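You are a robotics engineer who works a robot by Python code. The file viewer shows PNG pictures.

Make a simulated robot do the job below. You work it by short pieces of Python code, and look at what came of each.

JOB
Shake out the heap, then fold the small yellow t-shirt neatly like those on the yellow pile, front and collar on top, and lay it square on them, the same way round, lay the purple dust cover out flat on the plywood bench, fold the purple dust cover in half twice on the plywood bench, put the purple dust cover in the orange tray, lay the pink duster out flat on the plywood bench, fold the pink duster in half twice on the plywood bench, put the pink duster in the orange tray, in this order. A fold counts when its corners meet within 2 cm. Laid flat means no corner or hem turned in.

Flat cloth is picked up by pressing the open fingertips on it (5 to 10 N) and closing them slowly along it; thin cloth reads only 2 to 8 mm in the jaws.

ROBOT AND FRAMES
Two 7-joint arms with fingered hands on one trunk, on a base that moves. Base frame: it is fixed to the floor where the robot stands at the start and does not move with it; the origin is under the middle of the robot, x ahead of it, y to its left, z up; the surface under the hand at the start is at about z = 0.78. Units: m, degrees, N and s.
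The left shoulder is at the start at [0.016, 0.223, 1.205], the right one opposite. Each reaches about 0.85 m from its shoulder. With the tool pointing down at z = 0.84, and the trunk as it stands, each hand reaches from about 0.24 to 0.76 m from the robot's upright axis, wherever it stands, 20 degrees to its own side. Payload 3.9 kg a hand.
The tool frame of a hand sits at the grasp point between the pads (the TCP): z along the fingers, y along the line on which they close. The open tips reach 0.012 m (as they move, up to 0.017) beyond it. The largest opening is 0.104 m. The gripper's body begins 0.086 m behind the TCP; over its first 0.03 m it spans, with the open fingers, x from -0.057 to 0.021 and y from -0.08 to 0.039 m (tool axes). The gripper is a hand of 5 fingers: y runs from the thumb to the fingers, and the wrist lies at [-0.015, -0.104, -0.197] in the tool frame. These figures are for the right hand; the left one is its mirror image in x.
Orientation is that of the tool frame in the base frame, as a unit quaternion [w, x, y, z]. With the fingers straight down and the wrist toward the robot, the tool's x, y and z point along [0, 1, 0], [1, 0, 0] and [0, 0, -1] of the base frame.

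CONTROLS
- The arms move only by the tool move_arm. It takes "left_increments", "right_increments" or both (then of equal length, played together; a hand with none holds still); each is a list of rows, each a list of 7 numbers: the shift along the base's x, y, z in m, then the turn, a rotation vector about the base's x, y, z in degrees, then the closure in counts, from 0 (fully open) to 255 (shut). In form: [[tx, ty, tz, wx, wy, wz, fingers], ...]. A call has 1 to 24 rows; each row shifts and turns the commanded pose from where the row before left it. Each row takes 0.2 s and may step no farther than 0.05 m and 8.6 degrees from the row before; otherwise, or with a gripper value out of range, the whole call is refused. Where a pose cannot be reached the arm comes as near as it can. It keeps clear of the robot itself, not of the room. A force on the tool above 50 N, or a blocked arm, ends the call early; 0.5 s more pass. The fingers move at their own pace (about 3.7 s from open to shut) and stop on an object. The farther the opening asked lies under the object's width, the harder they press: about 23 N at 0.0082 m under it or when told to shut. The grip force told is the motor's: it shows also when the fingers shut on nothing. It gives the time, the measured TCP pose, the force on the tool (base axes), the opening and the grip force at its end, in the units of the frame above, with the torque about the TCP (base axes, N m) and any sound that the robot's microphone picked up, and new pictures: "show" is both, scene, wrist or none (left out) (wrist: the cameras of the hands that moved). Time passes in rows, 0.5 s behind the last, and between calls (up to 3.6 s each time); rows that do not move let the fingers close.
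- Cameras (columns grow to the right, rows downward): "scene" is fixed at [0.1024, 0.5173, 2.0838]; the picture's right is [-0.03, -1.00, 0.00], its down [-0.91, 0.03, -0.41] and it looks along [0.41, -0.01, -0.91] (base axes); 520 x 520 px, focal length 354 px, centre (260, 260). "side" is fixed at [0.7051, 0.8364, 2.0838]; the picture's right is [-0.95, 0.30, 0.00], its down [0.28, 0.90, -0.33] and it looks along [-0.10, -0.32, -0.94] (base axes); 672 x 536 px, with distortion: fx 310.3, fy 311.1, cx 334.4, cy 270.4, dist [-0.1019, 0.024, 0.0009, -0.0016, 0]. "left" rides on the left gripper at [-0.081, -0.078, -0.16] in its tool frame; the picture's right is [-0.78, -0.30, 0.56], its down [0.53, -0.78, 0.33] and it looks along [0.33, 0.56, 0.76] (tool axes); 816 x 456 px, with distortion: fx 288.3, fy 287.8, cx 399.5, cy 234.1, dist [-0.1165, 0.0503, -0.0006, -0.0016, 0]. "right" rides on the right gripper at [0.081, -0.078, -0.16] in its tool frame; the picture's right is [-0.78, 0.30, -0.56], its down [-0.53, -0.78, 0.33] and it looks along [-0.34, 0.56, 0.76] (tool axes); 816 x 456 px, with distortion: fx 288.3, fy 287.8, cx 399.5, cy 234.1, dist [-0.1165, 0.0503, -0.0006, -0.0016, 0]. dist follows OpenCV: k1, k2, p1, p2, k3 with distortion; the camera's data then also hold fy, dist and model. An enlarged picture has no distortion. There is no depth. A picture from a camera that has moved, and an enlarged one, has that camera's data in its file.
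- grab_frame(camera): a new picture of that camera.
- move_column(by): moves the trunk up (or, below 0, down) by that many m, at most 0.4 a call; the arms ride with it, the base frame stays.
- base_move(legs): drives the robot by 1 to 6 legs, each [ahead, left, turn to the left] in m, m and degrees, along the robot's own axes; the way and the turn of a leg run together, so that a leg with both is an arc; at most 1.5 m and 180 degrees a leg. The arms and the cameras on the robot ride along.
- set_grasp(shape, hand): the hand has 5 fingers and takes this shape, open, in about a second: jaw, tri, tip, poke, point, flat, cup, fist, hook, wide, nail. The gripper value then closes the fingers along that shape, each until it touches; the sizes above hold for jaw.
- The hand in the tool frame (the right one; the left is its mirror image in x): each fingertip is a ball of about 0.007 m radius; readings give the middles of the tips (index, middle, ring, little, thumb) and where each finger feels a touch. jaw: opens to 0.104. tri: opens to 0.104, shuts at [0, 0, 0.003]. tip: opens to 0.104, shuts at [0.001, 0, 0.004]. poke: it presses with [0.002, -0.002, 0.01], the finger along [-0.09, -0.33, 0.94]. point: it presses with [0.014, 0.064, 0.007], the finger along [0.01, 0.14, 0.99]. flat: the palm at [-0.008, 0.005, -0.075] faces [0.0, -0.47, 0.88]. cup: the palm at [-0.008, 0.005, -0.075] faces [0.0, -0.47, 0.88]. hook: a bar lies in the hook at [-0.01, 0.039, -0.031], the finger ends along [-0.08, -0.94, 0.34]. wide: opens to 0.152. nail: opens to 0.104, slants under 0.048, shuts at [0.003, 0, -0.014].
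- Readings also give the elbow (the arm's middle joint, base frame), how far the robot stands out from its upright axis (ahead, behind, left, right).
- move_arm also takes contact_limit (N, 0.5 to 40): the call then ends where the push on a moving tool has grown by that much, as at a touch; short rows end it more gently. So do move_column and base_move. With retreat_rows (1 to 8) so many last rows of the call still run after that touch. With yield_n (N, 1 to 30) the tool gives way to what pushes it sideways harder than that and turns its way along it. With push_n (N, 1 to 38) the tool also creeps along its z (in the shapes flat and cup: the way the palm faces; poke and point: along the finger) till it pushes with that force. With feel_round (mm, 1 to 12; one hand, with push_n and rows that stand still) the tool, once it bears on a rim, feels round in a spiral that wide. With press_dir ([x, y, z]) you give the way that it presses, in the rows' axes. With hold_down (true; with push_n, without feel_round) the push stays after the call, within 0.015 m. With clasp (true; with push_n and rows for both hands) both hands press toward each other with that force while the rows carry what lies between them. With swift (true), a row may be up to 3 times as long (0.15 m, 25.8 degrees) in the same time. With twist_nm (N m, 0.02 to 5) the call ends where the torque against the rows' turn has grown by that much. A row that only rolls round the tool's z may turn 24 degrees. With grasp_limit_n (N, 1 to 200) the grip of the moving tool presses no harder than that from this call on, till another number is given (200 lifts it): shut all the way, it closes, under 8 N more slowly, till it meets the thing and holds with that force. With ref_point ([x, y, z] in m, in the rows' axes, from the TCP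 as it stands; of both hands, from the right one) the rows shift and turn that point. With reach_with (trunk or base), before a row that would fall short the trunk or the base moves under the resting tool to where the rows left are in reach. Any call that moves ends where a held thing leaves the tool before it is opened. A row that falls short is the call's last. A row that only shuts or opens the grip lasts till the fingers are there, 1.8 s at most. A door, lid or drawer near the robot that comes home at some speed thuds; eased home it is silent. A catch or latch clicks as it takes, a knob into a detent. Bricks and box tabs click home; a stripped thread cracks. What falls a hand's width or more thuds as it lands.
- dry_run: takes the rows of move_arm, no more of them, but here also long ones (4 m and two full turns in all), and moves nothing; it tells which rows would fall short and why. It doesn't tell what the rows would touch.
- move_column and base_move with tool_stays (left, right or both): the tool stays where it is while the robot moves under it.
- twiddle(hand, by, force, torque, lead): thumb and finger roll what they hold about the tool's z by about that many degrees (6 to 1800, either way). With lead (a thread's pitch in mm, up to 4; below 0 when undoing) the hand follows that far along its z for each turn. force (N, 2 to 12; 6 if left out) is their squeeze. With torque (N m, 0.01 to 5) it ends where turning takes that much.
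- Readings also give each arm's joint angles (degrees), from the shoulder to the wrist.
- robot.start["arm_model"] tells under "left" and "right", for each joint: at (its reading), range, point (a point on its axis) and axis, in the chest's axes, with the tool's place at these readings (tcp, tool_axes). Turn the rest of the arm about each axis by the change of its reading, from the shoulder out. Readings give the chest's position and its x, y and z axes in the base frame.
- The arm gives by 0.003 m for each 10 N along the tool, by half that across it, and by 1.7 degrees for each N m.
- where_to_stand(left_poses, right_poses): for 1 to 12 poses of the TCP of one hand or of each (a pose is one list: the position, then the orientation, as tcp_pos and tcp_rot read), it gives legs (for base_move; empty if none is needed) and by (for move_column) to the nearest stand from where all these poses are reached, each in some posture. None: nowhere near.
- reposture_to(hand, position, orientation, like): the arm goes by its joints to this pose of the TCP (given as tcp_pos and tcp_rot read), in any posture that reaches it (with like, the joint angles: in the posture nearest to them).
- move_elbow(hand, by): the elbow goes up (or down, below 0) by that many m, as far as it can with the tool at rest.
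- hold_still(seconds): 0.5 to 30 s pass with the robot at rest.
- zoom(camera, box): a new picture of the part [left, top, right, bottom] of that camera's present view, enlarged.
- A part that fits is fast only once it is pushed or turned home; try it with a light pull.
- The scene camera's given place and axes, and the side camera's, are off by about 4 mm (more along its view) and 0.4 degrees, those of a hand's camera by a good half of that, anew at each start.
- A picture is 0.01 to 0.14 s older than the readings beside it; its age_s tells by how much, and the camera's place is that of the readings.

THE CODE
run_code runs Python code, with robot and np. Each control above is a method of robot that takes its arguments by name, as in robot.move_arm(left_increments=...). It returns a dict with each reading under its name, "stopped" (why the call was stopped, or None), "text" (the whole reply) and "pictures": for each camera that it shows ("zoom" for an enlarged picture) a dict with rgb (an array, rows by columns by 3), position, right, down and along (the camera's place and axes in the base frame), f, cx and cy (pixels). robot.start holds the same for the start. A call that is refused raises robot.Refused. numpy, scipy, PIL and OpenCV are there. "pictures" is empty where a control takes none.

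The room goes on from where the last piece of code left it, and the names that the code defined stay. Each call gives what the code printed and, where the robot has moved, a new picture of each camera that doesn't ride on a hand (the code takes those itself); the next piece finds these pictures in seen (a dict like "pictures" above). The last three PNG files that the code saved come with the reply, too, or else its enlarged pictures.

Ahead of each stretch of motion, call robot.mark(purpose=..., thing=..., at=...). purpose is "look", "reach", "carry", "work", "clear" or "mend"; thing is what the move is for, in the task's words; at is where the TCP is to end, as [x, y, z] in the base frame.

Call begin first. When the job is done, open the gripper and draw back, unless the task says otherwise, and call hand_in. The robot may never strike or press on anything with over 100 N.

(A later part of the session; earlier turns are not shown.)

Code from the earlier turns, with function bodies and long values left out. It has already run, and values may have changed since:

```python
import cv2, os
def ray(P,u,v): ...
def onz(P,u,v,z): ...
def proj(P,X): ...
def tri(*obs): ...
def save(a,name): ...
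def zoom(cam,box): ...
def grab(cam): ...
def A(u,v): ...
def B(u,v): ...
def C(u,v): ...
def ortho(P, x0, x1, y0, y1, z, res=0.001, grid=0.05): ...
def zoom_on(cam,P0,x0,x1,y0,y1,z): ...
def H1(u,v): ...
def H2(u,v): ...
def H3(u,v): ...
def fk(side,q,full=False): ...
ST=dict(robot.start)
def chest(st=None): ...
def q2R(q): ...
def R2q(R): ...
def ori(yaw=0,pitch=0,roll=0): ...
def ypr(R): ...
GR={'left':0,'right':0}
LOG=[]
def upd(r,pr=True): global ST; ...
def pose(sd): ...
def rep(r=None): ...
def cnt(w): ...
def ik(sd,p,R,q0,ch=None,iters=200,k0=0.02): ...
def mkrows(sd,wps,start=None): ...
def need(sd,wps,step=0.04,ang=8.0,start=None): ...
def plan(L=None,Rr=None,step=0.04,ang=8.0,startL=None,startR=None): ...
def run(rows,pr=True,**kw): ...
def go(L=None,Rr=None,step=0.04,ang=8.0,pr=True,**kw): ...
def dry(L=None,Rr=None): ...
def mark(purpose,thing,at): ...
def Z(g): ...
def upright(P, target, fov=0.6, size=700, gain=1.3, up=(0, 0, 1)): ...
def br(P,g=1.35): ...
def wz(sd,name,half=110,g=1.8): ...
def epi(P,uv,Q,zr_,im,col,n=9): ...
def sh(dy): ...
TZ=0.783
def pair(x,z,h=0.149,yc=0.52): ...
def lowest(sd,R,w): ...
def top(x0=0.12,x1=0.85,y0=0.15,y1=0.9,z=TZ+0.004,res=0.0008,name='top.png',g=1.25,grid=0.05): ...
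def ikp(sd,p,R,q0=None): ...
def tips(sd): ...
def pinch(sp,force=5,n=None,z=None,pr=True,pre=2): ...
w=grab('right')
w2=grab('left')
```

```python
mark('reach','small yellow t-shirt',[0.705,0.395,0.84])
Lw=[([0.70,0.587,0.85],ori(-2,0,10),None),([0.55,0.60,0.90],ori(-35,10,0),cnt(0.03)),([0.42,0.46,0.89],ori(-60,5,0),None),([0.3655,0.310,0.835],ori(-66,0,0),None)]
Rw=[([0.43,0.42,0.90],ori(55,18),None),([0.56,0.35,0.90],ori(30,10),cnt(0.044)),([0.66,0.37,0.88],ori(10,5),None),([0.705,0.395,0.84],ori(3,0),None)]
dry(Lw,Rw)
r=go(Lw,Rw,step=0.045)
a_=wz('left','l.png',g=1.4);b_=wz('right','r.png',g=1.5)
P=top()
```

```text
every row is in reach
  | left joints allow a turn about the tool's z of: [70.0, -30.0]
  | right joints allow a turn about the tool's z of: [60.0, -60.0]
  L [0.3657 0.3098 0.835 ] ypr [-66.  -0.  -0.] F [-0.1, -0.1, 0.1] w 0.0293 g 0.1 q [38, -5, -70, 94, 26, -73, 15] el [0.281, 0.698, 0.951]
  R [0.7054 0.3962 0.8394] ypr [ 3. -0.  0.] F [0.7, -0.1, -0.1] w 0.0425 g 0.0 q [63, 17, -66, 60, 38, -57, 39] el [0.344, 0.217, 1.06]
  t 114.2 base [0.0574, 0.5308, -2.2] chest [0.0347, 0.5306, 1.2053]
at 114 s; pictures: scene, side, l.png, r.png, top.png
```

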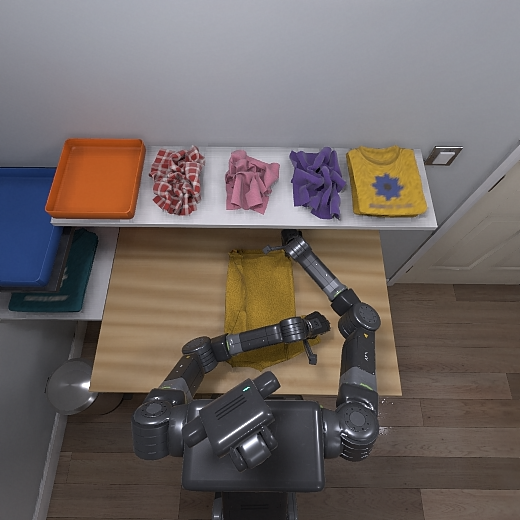

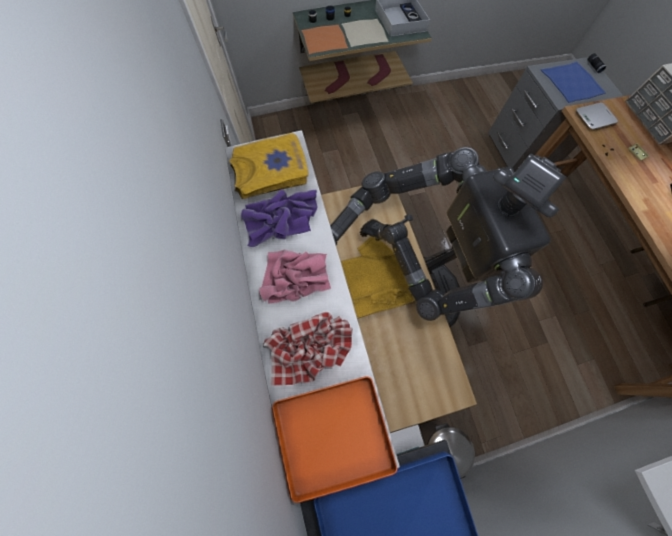

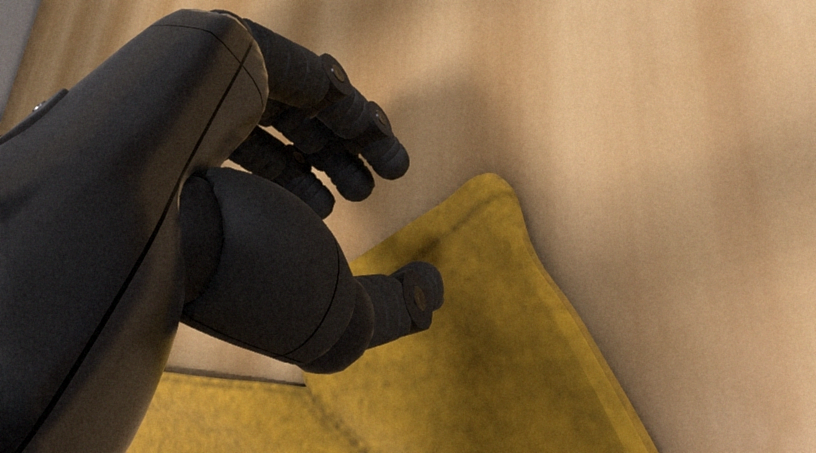

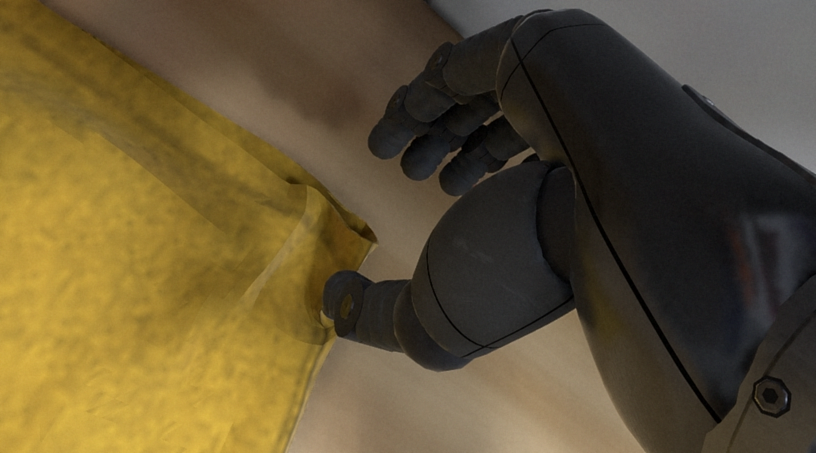

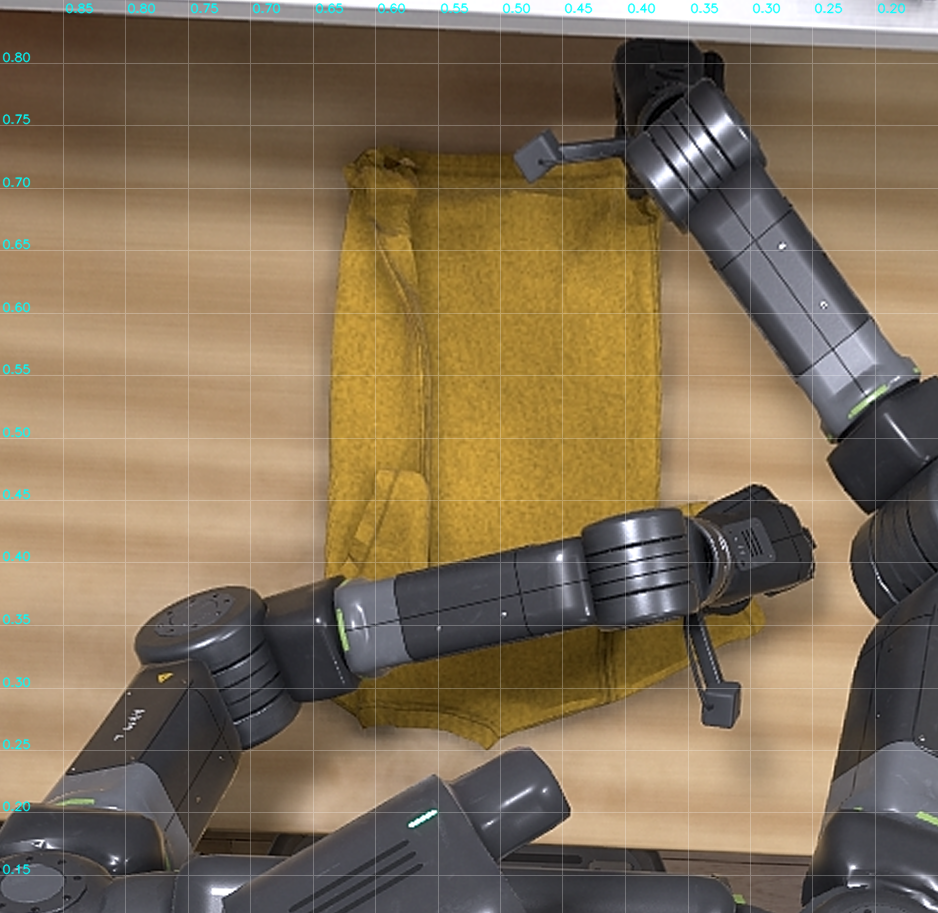

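```python
print('cuff top',onz(a_,490,173,TZ+0.003),'cuff mid',onz(a_,355,260,TZ+0.003),'armpit',onz(a_,305,380,TZ+0.003))
print('hem corner',onz(b_,377,241,TZ+0.008),onz(b_,300,165,TZ+0.002),'side',onz(b_,335,335,TZ+0.004),onz(b_,288,450,TZ+0.003))
print(tips('left'),tips('right'))
mark('work','small yellow t-shirt',[0.695,0.393,0.795])
r=pinch({'left':((0.3655,0.310),(-0.004,0.009)),'right':((0.706,0.393),(-0.012,0))})
a_=wz('left','l.png',g=1.5);b_=wz('right','r.png',g=1.5)
```

```text
cuff top [0.3531 0.2853 0.786 ] cuff mid [0.4204 0.3185 0.786 ] armpit [0.4442 0.3697 0.786 ]
hem corner [0.7187 0.3696 0.791 ] [0.731  0.4148 0.785 ] side [0.6768 0.3693 0.787 ] [0.6348 0.3688 0.786 ]
[[0.3689 0.2877 0.8313]
 [0.3843 0.2943 0.8307]
 [0.4006 0.3015 0.8348]
 [0.4149 0.3041 0.8473]
 [0.3555 0.3312 0.8321]] [[0.7342 0.4033 0.8358]
 [0.7348 0.3865 0.8347]
 [0.7363 0.371  0.8386]
 [0.7398 0.355  0.8503]
 [0.6752 0.3947 0.8368]]
  | left_touch: [[-0.0096, 0.0145, 0.0126], -, -, -, -]
  | right_touch: [[0.0091, 0.0138, 0.0117], -, -, -, -]
  | left joints allow a turn about the tool's z of: [70.0, -40.0]
  | right joints allow a turn about the tool's z of: [60.0, -50.0]
  L [0.3625 0.3187 0.7929] ypr [-66.   0.  -0.] F [1.4, -1.1, 5.2] w 0.0089 g 23.1 q [39, -1, -76, 91, 26, -65, 19] el [0.285, 0.719, 0.951]
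  R [0.6955 0.3932 0.7918] ypr [3. 0. 0.] F [1.6, -0.4, 6.2] w 0.0072 g 22.5 q [58, 17, -67, 57, 34, -52, 40] el [0.3331, 0.22, 1.039]
  t 118.3 base [0.0574, 0.5308, -2.2] chest [0.0334, 0.5311, 1.2059]
at 118 s; pictures: scene, side, l.png, r.png
```

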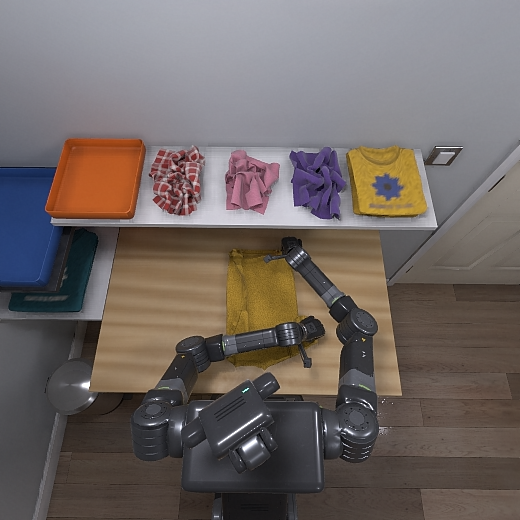

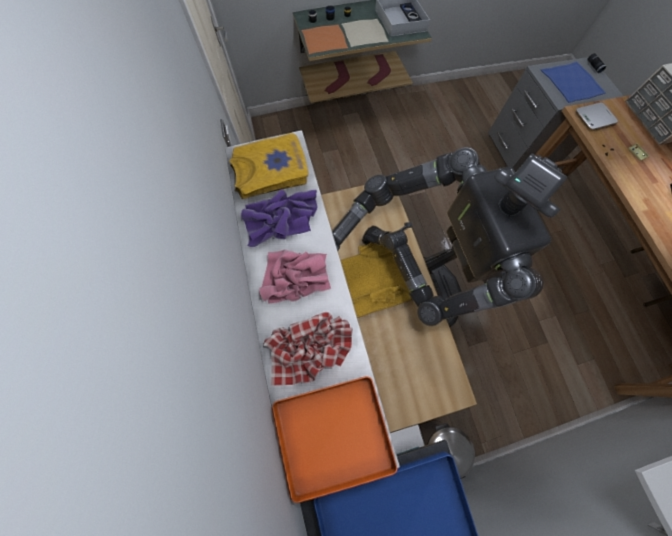

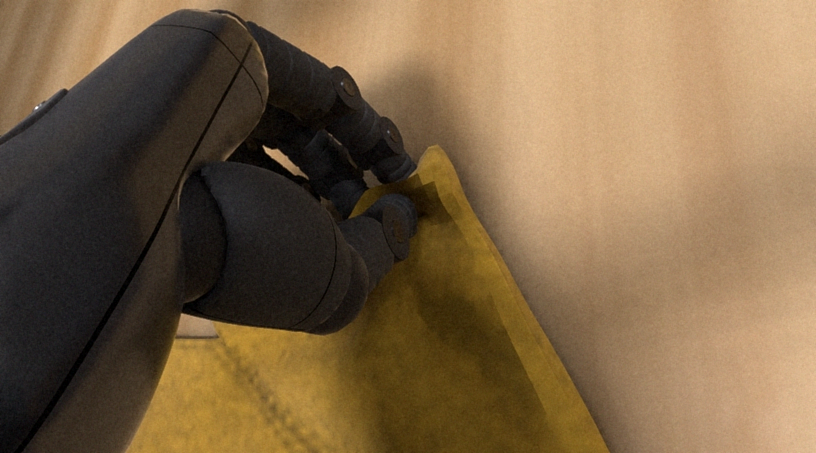

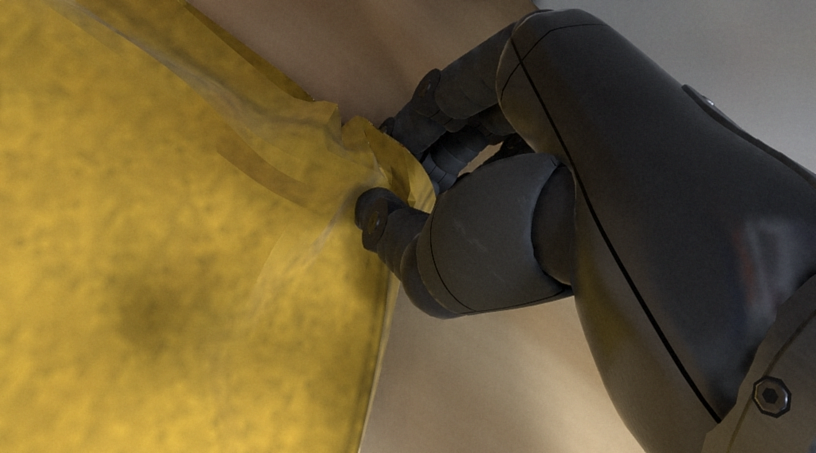

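```python
def arc(p0,p1,h,ts,z0=None):
    p0=np.array(p0,float);p1=np.array(p1,float);out=[]
    for t in ts:
        a=np.pi*t;s=(1-np.cos(a))/2;p=p0+(p1-p0)*s;p[2]+=h*np.sin(a);out.append(p)
    return out
ts=[0.12,0.25,0.38,0.5,0.62,0.75,0.88]
pl,_=pose('left');pr_,_=pose('right')
Lw=[(p,ori(-66-30*t,25*t),None) for p,t in zip(arc(pl,[0.368,0.565,0.812],0.098,ts),ts)]
Rw=[(p,ori(3,0,-16*t),None) for p,t in zip(arc(pr_,[0.697,0.475,0.804],0.040,ts),ts)]
dry(Lw,Rw)
mark('work','small yellow t-shirt',[0.368,0.565,0.812])
r=go(Lw,Rw,step=0.025)
w=grab('right');w2=grab('left');save(np.vstack([br(w,1.3),br(w2,1.3)]),'r.png')
P=top()
```

```text
every row is in reach
  | left joints allow a turn about the tool's z of: [240.0, -140.0]
  | right joints allow a turn about the tool's z of: [30.0, -60.0]
  L [0.3665 0.5576 0.8446] ypr [-93.  22.   0.] F [-0.3, 0.0, 0.0] w 0.0022 g 22.8 q [35, 48, -63, 114, 94, -42, -53] el [0.225, 0.98, 1.018]
  R [0.6951 0.4712 0.8146] ypr [  3.  -0. -14.] F [0.1, -0.4, 0.0] w 0.0038 g 22.4 q [63, 1, -73, 48, 22, -65, 46] el [0.357, 0.309, 1.058]
  t 122.6 base [0.0574, 0.5308, -2.2] chest [0.0341, 0.5334, 1.2058]
at 123 s; pictures: scene, side, r.png, top.png
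```

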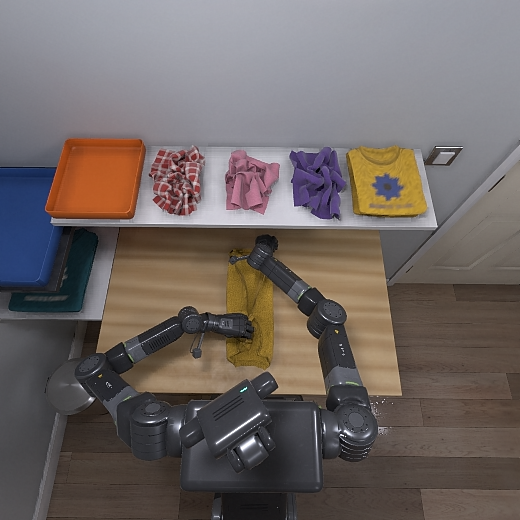

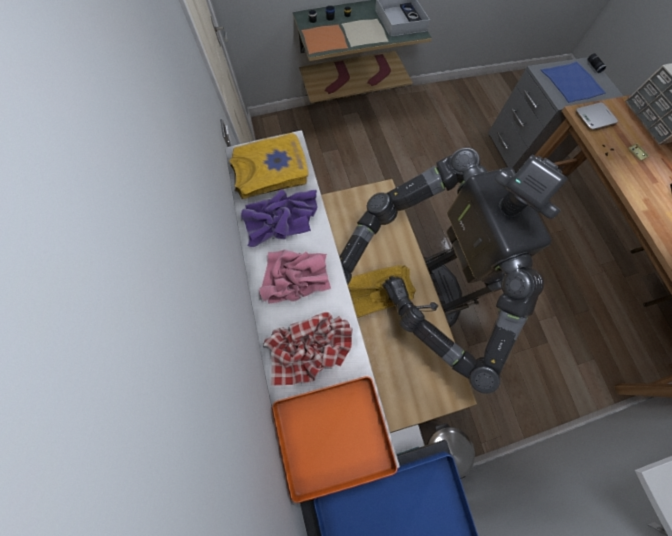

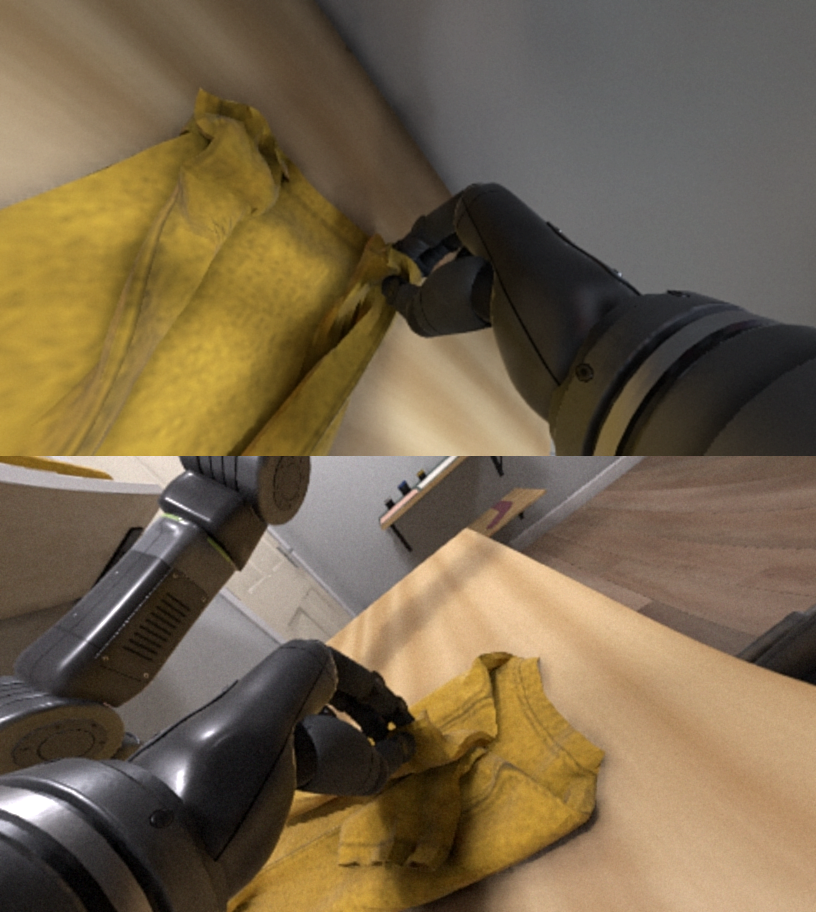

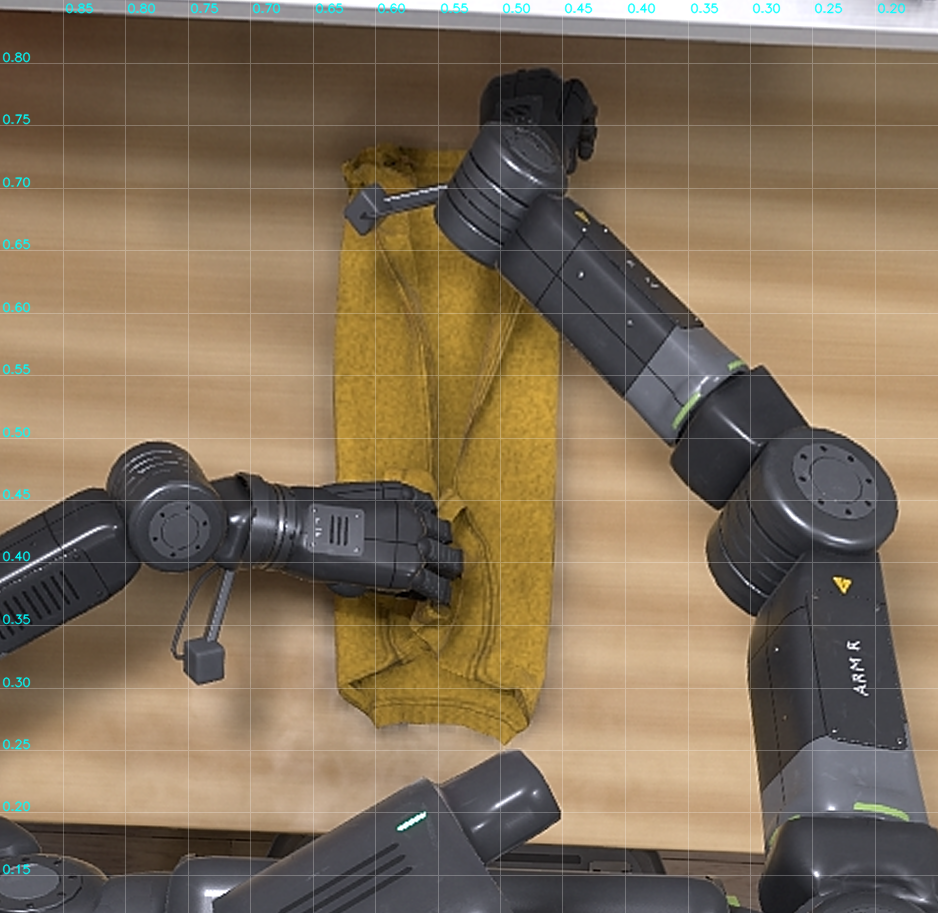

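```python
r=go([([0.370,0.590,0.835],ori(-95,24),None),([0.372,0.603,0.812],ori(-95,20),None),(None,None,cnt(0.036),2)],
     [([0.697,0.475,0.809],ori(3,0,-14),None),([0.699,0.476,0.803],ori(3,0,-12),None),(None,None,cnt(0.05),2)],step=0.015)
w=grab('right');w2=grab('left');save(np.vstack([br(w,1.3),br(w2,1.3)]),'r.png')
P=top()
```

```text
| left joints allow a turn about the tool's z of: [220.0, -30.0]
  | right joints allow a turn about the tool's z of: [30.0, -50.0]
  L [0.3724 0.6029 0.8118] ypr [-95.  20.   0.] F [-0.4, 0.2, 0.1] w 0.037 g 0.0 q [32, 52, -62, 108, 103, -45, -68] el [0.21, 0.994, 1.024]
  R [0.6989 0.476  0.8027] ypr [  3.  -0. -12.] F [0.3, -0.4, 0.2] w 0.0494 g 0.1 q [63, 0, -72, 45, 23, -61, 45] el [0.355, 0.315, 1.055]
  t 124.9 base [0.0574, 0.5308, -2.2] chest [0.0341, 0.5337, 1.2055]
at 125 s; pictures: scene, side, r.png, top.png
```

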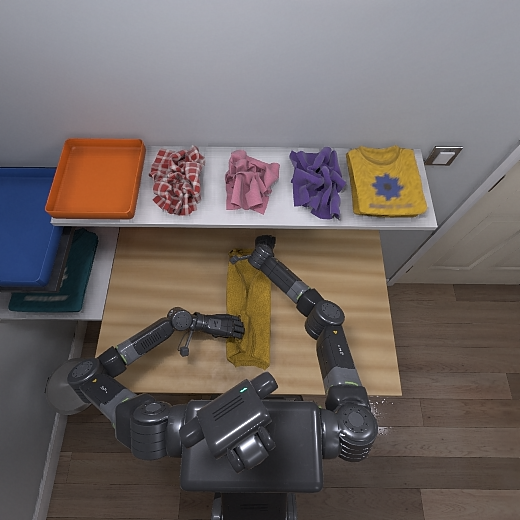

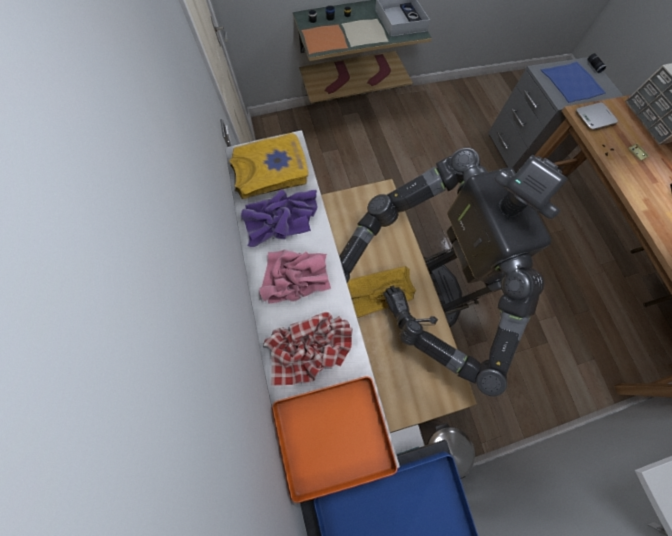

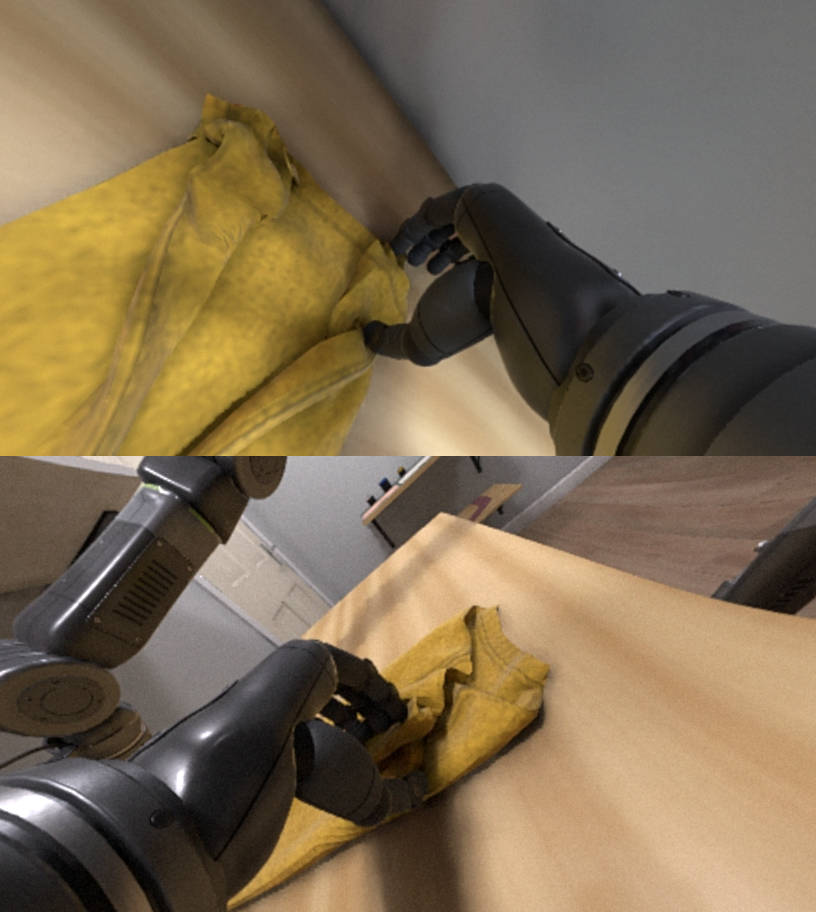

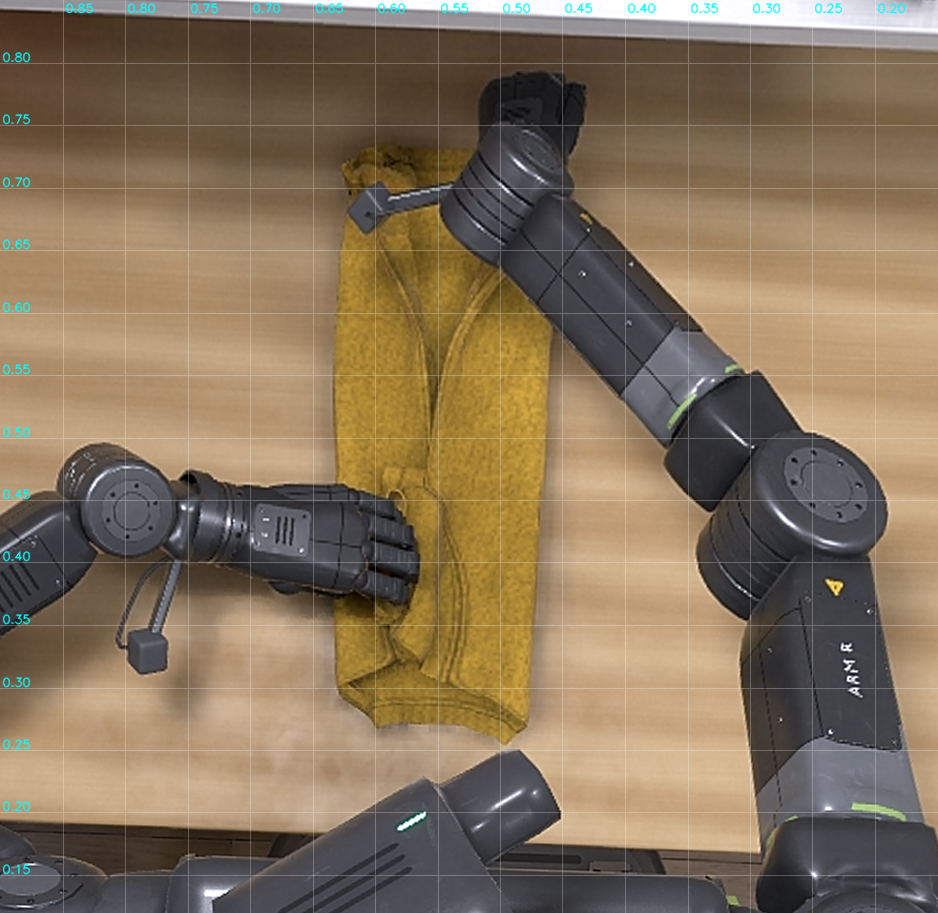

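```python
a_=wz('left','l.png',half=100,g=1.7)
zd=zoom('side',[345,255,425,325]);save(cv2.resize(br(zd,1.4),None,fx=1.5,fy=1.5),'d.png')
P=top(0.22,0.55,0.40,0.72,TZ+0.012,0.00035,grid=0.02)
```

```text
at 125 s; pictures: l.png, d.png, top.png
```

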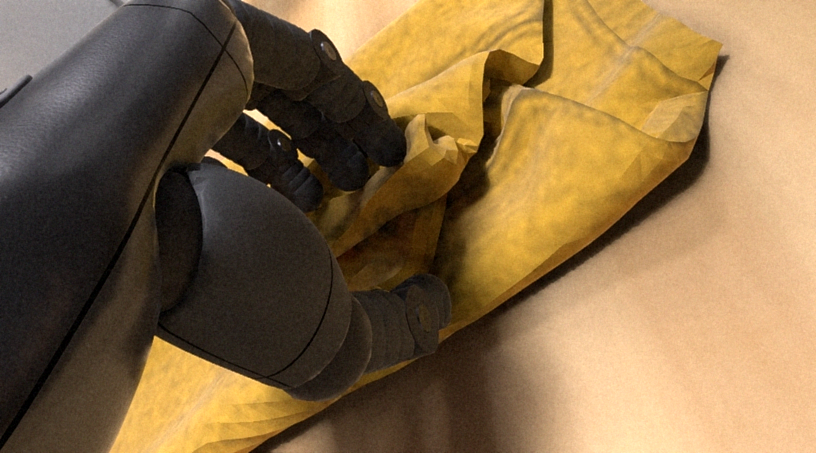

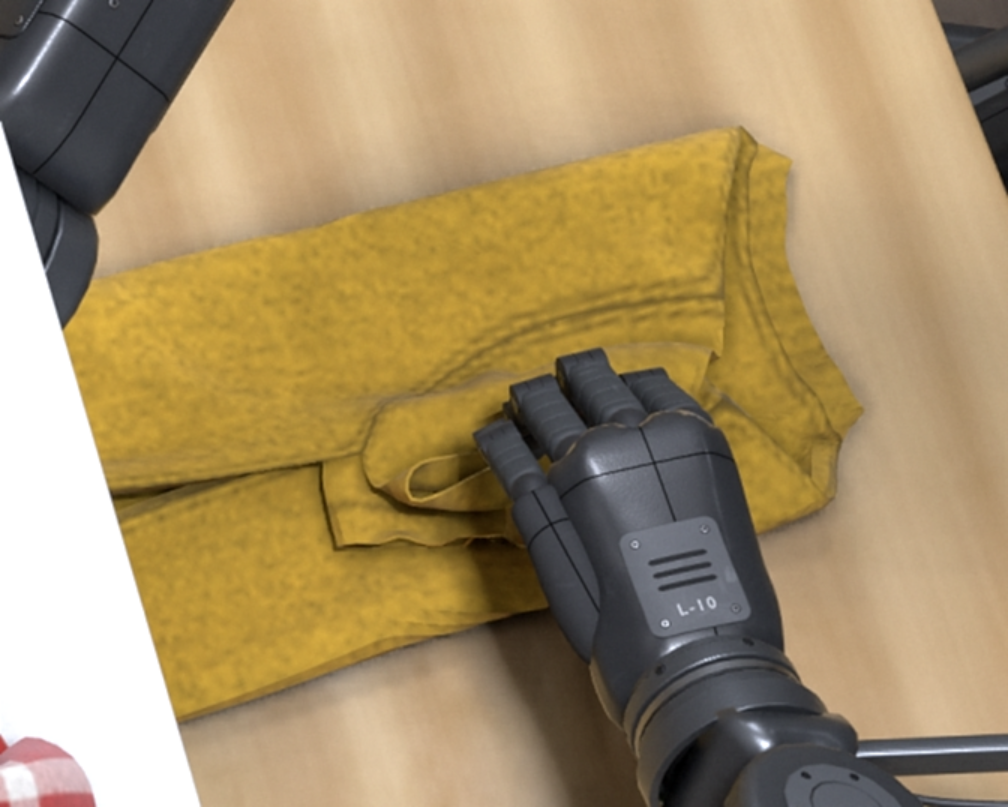

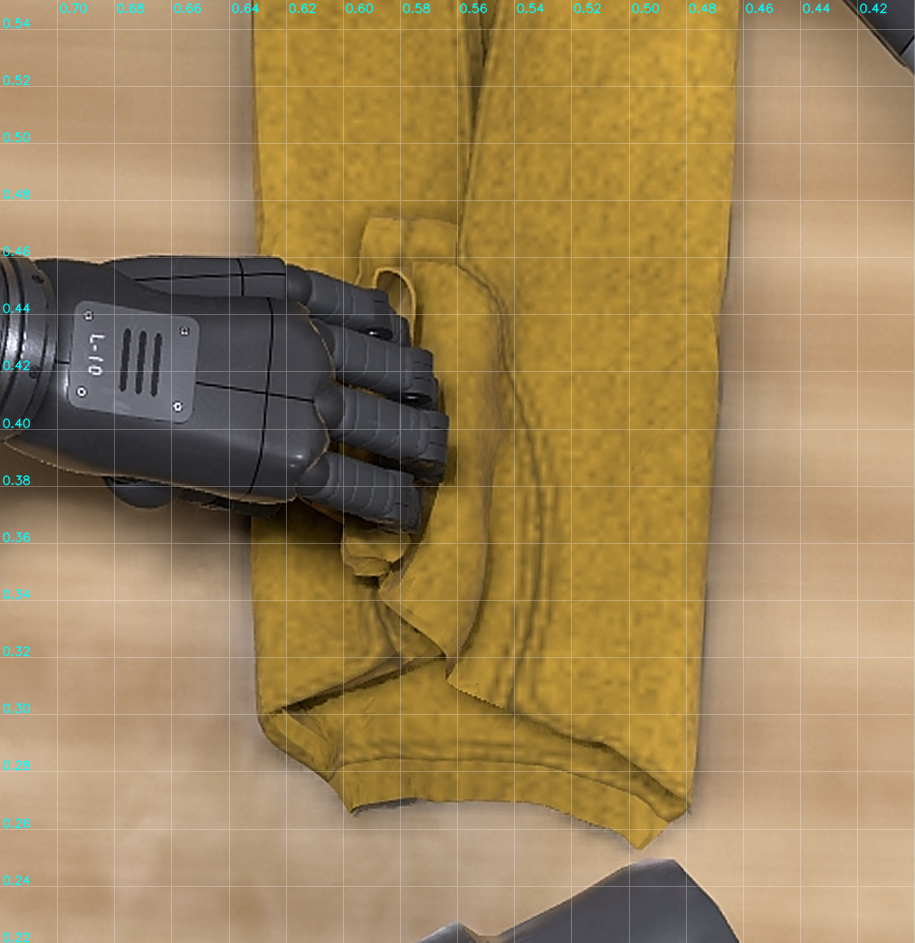

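```python
mark('mend','small yellow t-shirt',[0.372,0.592,0.815])
r=go([([0.372,0.601,0.8145],ori(-95,8),cnt(0.03),2),([0.372,0.592,0.8145],None,255,5),(None,None,255,1)])
a_=wz('left','l0.png',half=100,g=1.7)
r=go([([0.370,0.575,0.86],ori(-93,5),None)],step=0.02)
a_=wz('left','l.png',half=150,g=1.5)
P=top(0.22,0.55,0.40,0.72,TZ+0.012,0.0005,grid=0.02)
```

```text
STOPPED: stopped in row 6 (left hand): the held thing left the tool; the commanded pose is now the measured one
  | left joints allow a turn about the tool's z of: [220.0, -140.0]
  | stopped in row 6 (left hand): the held thing left the tool; the commanded pose is now the measured one
  L [0.3719 0.5951 0.8149] ypr [-95.   8.  -0.] F [-0.4, 0.1, 0.2] w 0.0218 g 0.1 q [40, 49, -68, 114, 84, -50, -45] el [0.242, 0.981, 1.032]
  R [0.699  0.4761 0.8028] ypr [  3.  -0. -12.] F [0.3, -0.5, 0.1] w 0.0494 g 0.1 q [63, 0, -72, 45, 23, -61, 45] el [0.355, 0.315, 1.055]
  t 126.3 base [0.0574, 0.5308, -2.2] chest [0.0343, 0.5334, 1.2055]
  | left joints allow a turn about the tool's z of: [190.0, -110.0]
  L [0.3704 0.5749 0.8603] ypr [-93.   5.   0.] F [-0.2, -0.1, -0.1] w 0.0026 g 0.0 q [46, 46, -68, 120, 77, -56, -30] el [0.264, 0.97, 1.04]
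  R [0.6991 0.4759 0.8026] ypr [  3.  -0. -12.] F [0.2, -0.4, 0.1] w 0.0494 g 0.1 q [63, 0, -72, 45, 23, -61, 45] el [0.355, 0.315, 1.055]
  t 127.6 base [0.0574, 0.5308, -2.2] chest [0.0344, 0.5332, 1.2055]
at 128 s; pictures: scene, side, l0.png, l.png, top.png
```

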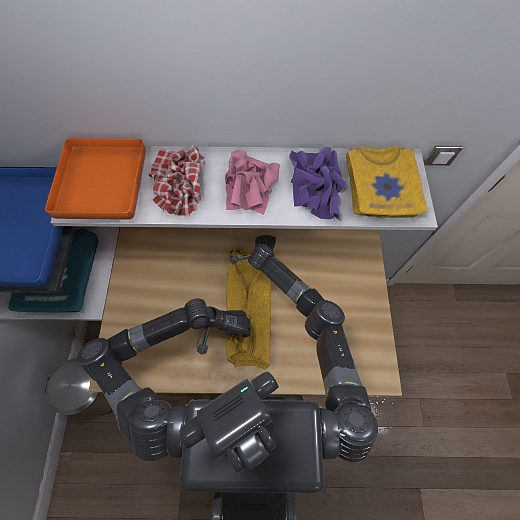

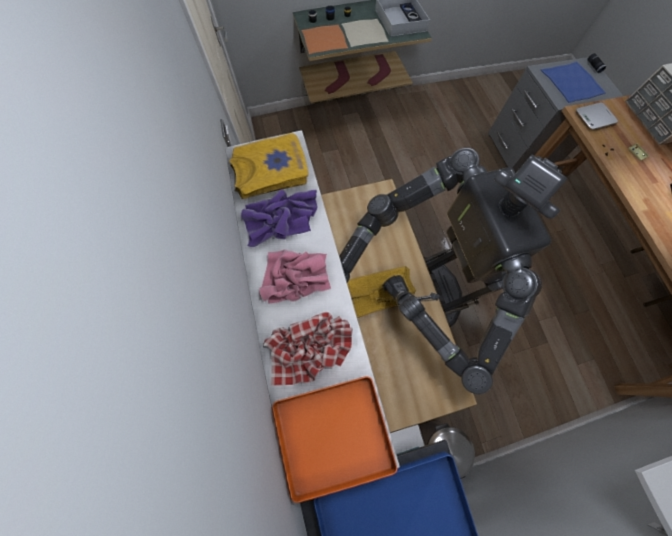

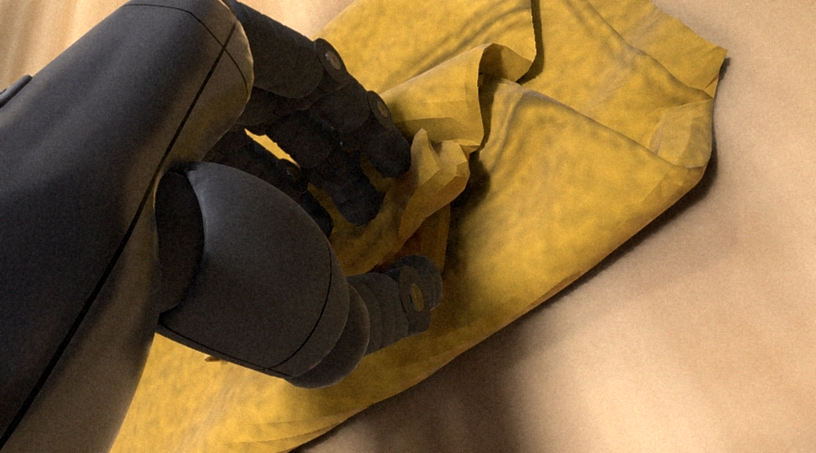

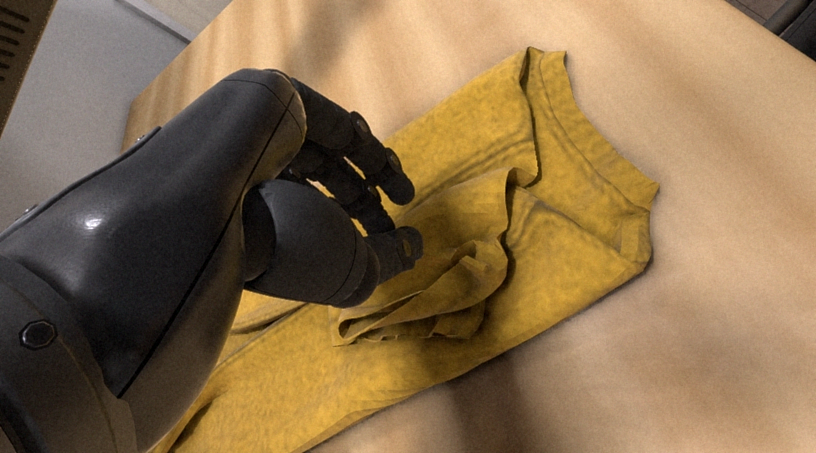

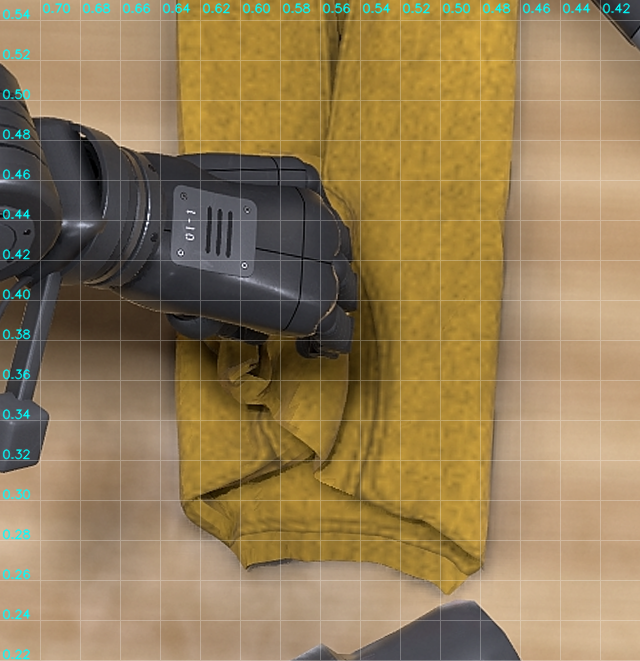

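```python
zd=zoom('side',[360,270,410,315]);save(cv2.resize(br(zd,1.4),None,fx=1.3,fy=1.3),'d.png')
c_=zoom('left',[330,245,530,365]);save(cv2.resize(br(c_,1.7),None,fx=1.3,fy=1.3),'l.png')
print(ST['left_fingertips'],GR)
```

```text
[[-0.0061, 0.0135, 0.0035], [0.0109, 0.0029, 0.0032], [0.0269, 0.0037, -0.001], [0.0427, 0.0044, -0.0121], [-0.0002, -0.0103, 0.0033]] {'left': 255, 'right': 132}
at 128 s; pictures: d.png, l.png
```

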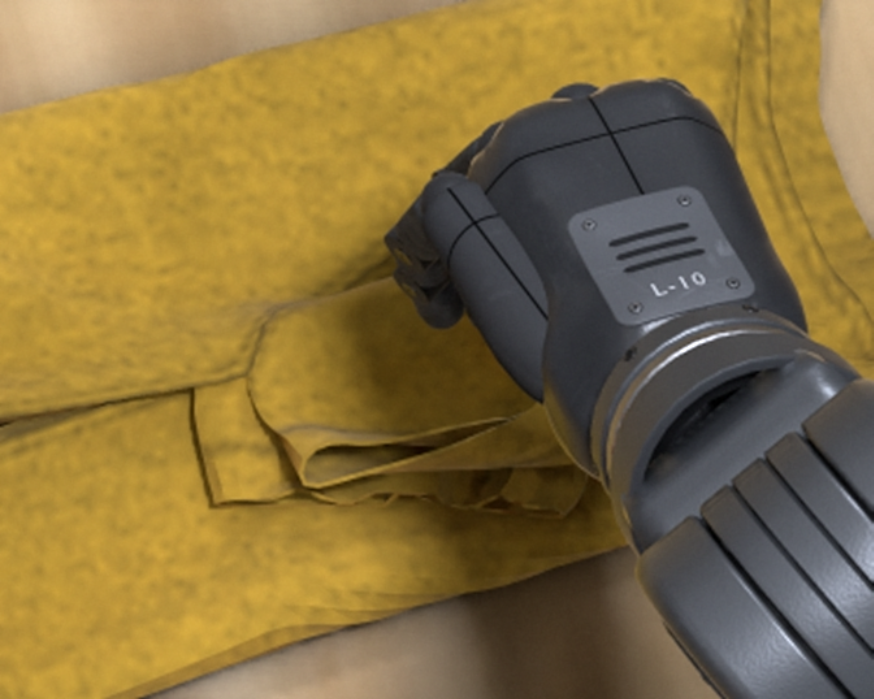

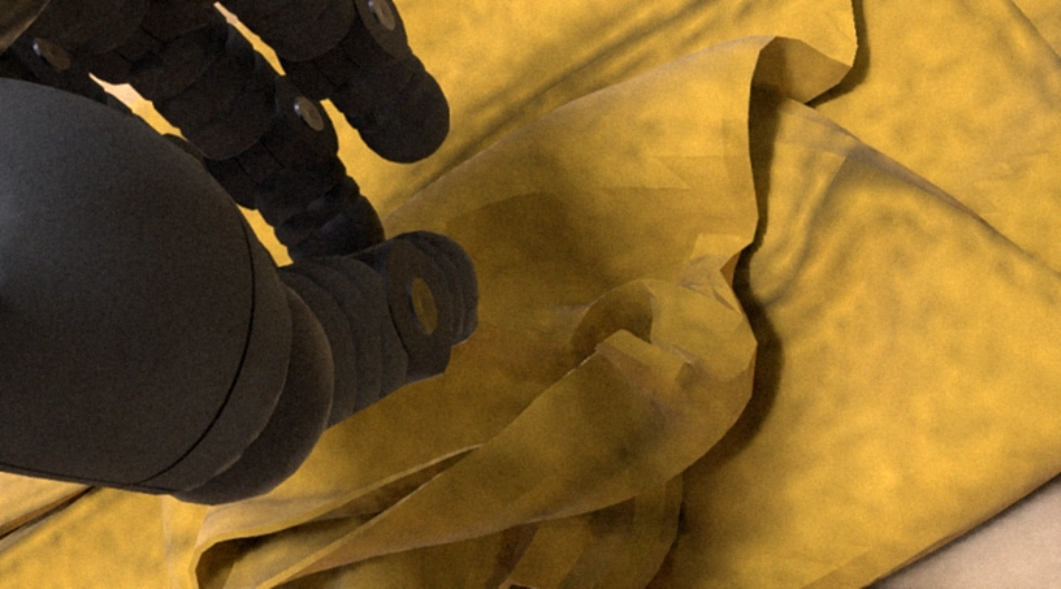

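```python
k=1.3
print(tri((c_,200/k,560/k),(zd,303/k,470/k)))
print(tri((c_,480/k,447/k),(zd,505/k,420/k)))
print(tri((c_,682/k,480/k),(zd,585/k,485/k)))
for uv,(x,y) in (((622,332),(0.368,0.596)),((750,370),(0.352,0.60))):
    o,d=ray(c_,uv[0]/k,uv[1]/k);print([o+d*(z_-o[2])/d[2] for z_ in (0.80,0.81,0.82,0.83)])
print(tri((c_,622/k,332/k),(P,*proj(P,[0.368,0.598,TZ+0.012]))))
```

```text
(array([0.4447, 0.5931, 0.8286]), [0.001, 0.001])
(array([0.3883, 0.5982, 0.8277]), [0.001, 0.001])
(array([0.3681, 0.6144, 0.8079]), [0.0027, 0.0027])
[array([0.3696, 0.5838, 0.8   ]), array([0.3661, 0.5879, 0.81  ]), array([0.3626, 0.592 , 0.82  ]), array([0.3591, 0.5961, 0.83  ])]
[array([0.3526, 0.5998, 0.8   ]), array([0.3499, 0.6031, 0.81  ]), array([0.3472, 0.6064, 0.82  ]), array([0.3445, 0.6098, 0.83  ])]
(array([0.3603, 0.5957, 0.8287]), [0.0007, 0.0007])
at 128 s; pictures: none, as the robot has not moved
```

```python
mark('mend','small yellow t-shirt',[0.376,0.598,0.817])
r=go([([0.376,0.598,0.855],ori(-90,0),cnt(0.028),3),(None,None,None,1),([0.376,0.598,0.817],None,None,3)])
a_=wz('left','l0.png',half=100,g=1.7)
if not r['stopped'] and ST['left_width']>0.02:
    r=run({'left_increments':[Z(255)]*2})
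    a_=wz('left','l.png',half=100,g=1.7);print(ST['left_fingertips'])
```

```text
| left joints allow a turn about the tool's z of: [190.0, -140.0]
  L [0.376  0.5984 0.8166] ypr [-90.  -0.   0.] F [-0.1, 0.1, 0.1] w 0.0264 g 0.1 q [43, 47, -70, 117, 71, -55, -29] el [0.254, 0.972, 1.033]
  R [0.699  0.4761 0.8028] ypr [  3.  -0. -12.] F [0.2, -0.4, 0.0] w 0.0494 g 0.1 q [63, 0, -72, 45, 23, -61, 45] el [0.355, 0.315, 1.055]
  t 129.5 base [0.0574, 0.5308, -2.2] chest [0.0342, 0.5334, 1.2055]
  | left joints allow a turn about the tool's z of: [190.0, -140.0]
  L [0.3759 0.5983 0.8166] ypr [-90.  -0.   0.] F [-0.1, 0.0, 0.2] w 0.0 g 22.7 q [43, 47, -70, 117, 71, -55, -29] el [0.254, 0.972, 1.033]
  R [0.699  0.4761 0.8028] ypr [  3.  -0. -12.] F [0.4, -0.4, 0.0] w 0.0494 g 0.0 q [63, 0, -72, 45, 23, -61, 45] el [0.355, 0.315, 1.055]
  t 131.6 base [0.0574, 0.5308, -2.2] chest [0.0343, 0.5334, 1.2055]
[[-0.0086, 0.0015, 0.0045], [0.011, 0.0046, 0.0038], [0.0272, -0.0009, -0.0007], [0.0439, 0.0021, -0.0115], [0.0021, 0.0035, 0.0019]]
at 132 s; pictures: scene, side, l0.png, l.png
```

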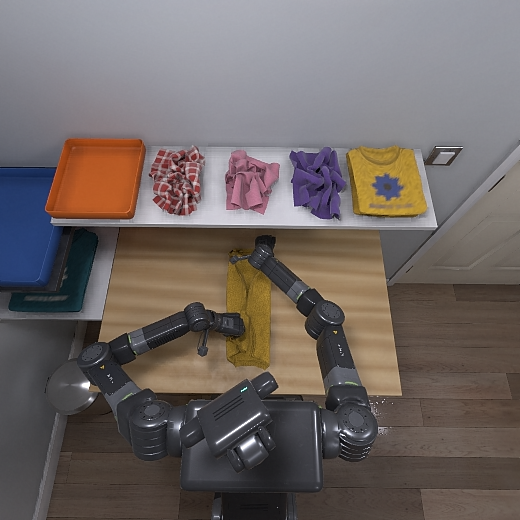

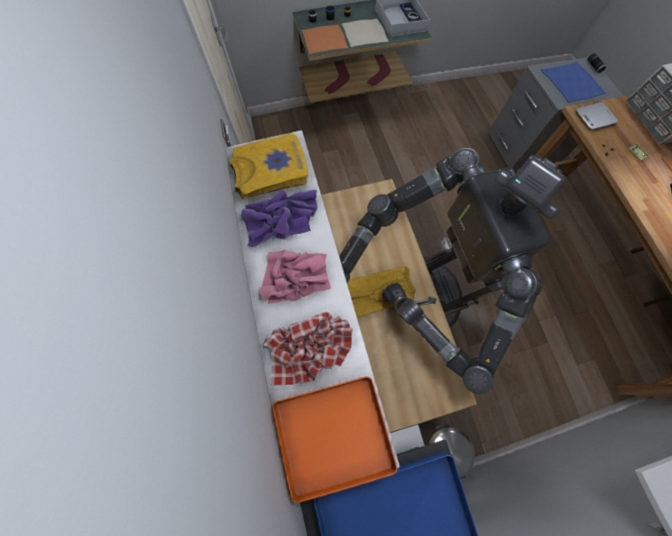

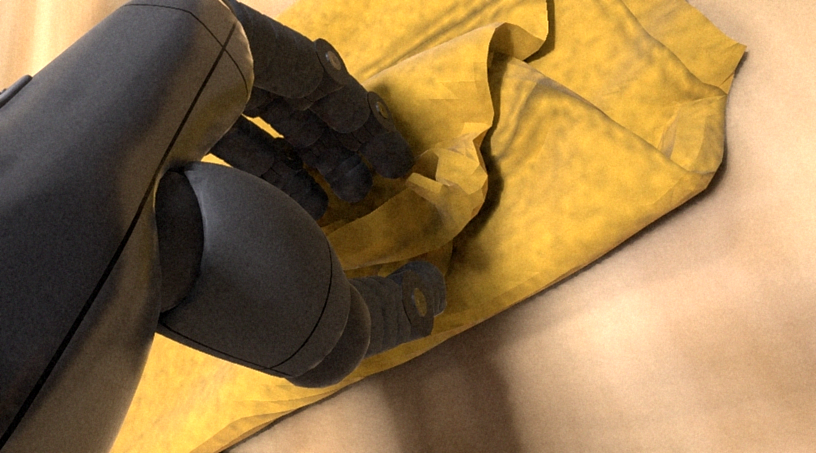

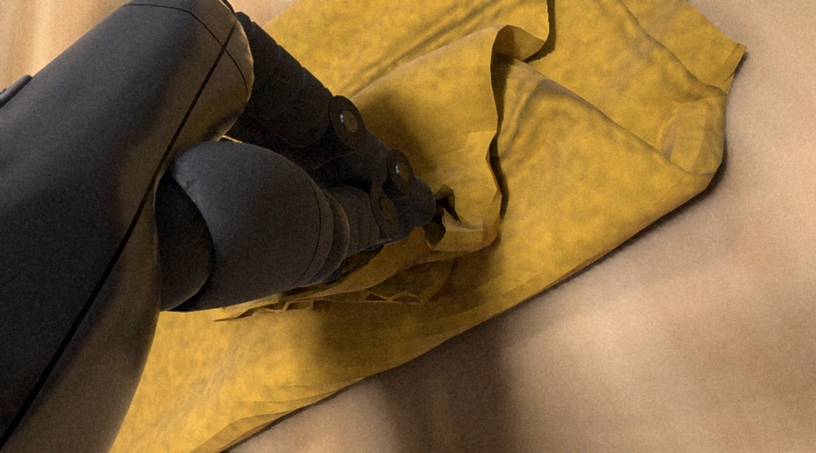

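```python
r=go([([0.374,0.585,0.845],None,None)],step=0.015)
a_=wz('left','l.png',half=100,g=1.7)
```

```text
| left joints allow a turn about the tool's z of: [190.0, -120.0]
  L [0.3738 0.5853 0.8452] ypr [-90.  -0.   0.] F [-0.5, 0.2, -0.1] w 0.0 g 14.2 q [46, 45, -69, 120, 71, -59, -24] el [0.266, 0.966, 1.037]
  R [0.699  0.476  0.8027] ypr [  3.  -0. -12.] F [0.2, -0.5, -0.1] w 0.0494 g 0.0 q [63, 0, -72, 45, 23, -61, 45] el [0.355, 0.315, 1.055]
  t 132.8 base [0.0574, 0.5308, -2.2] chest [0.0343, 0.5333, 1.2055]
at 133 s; pictures: scene, side, l.png
```

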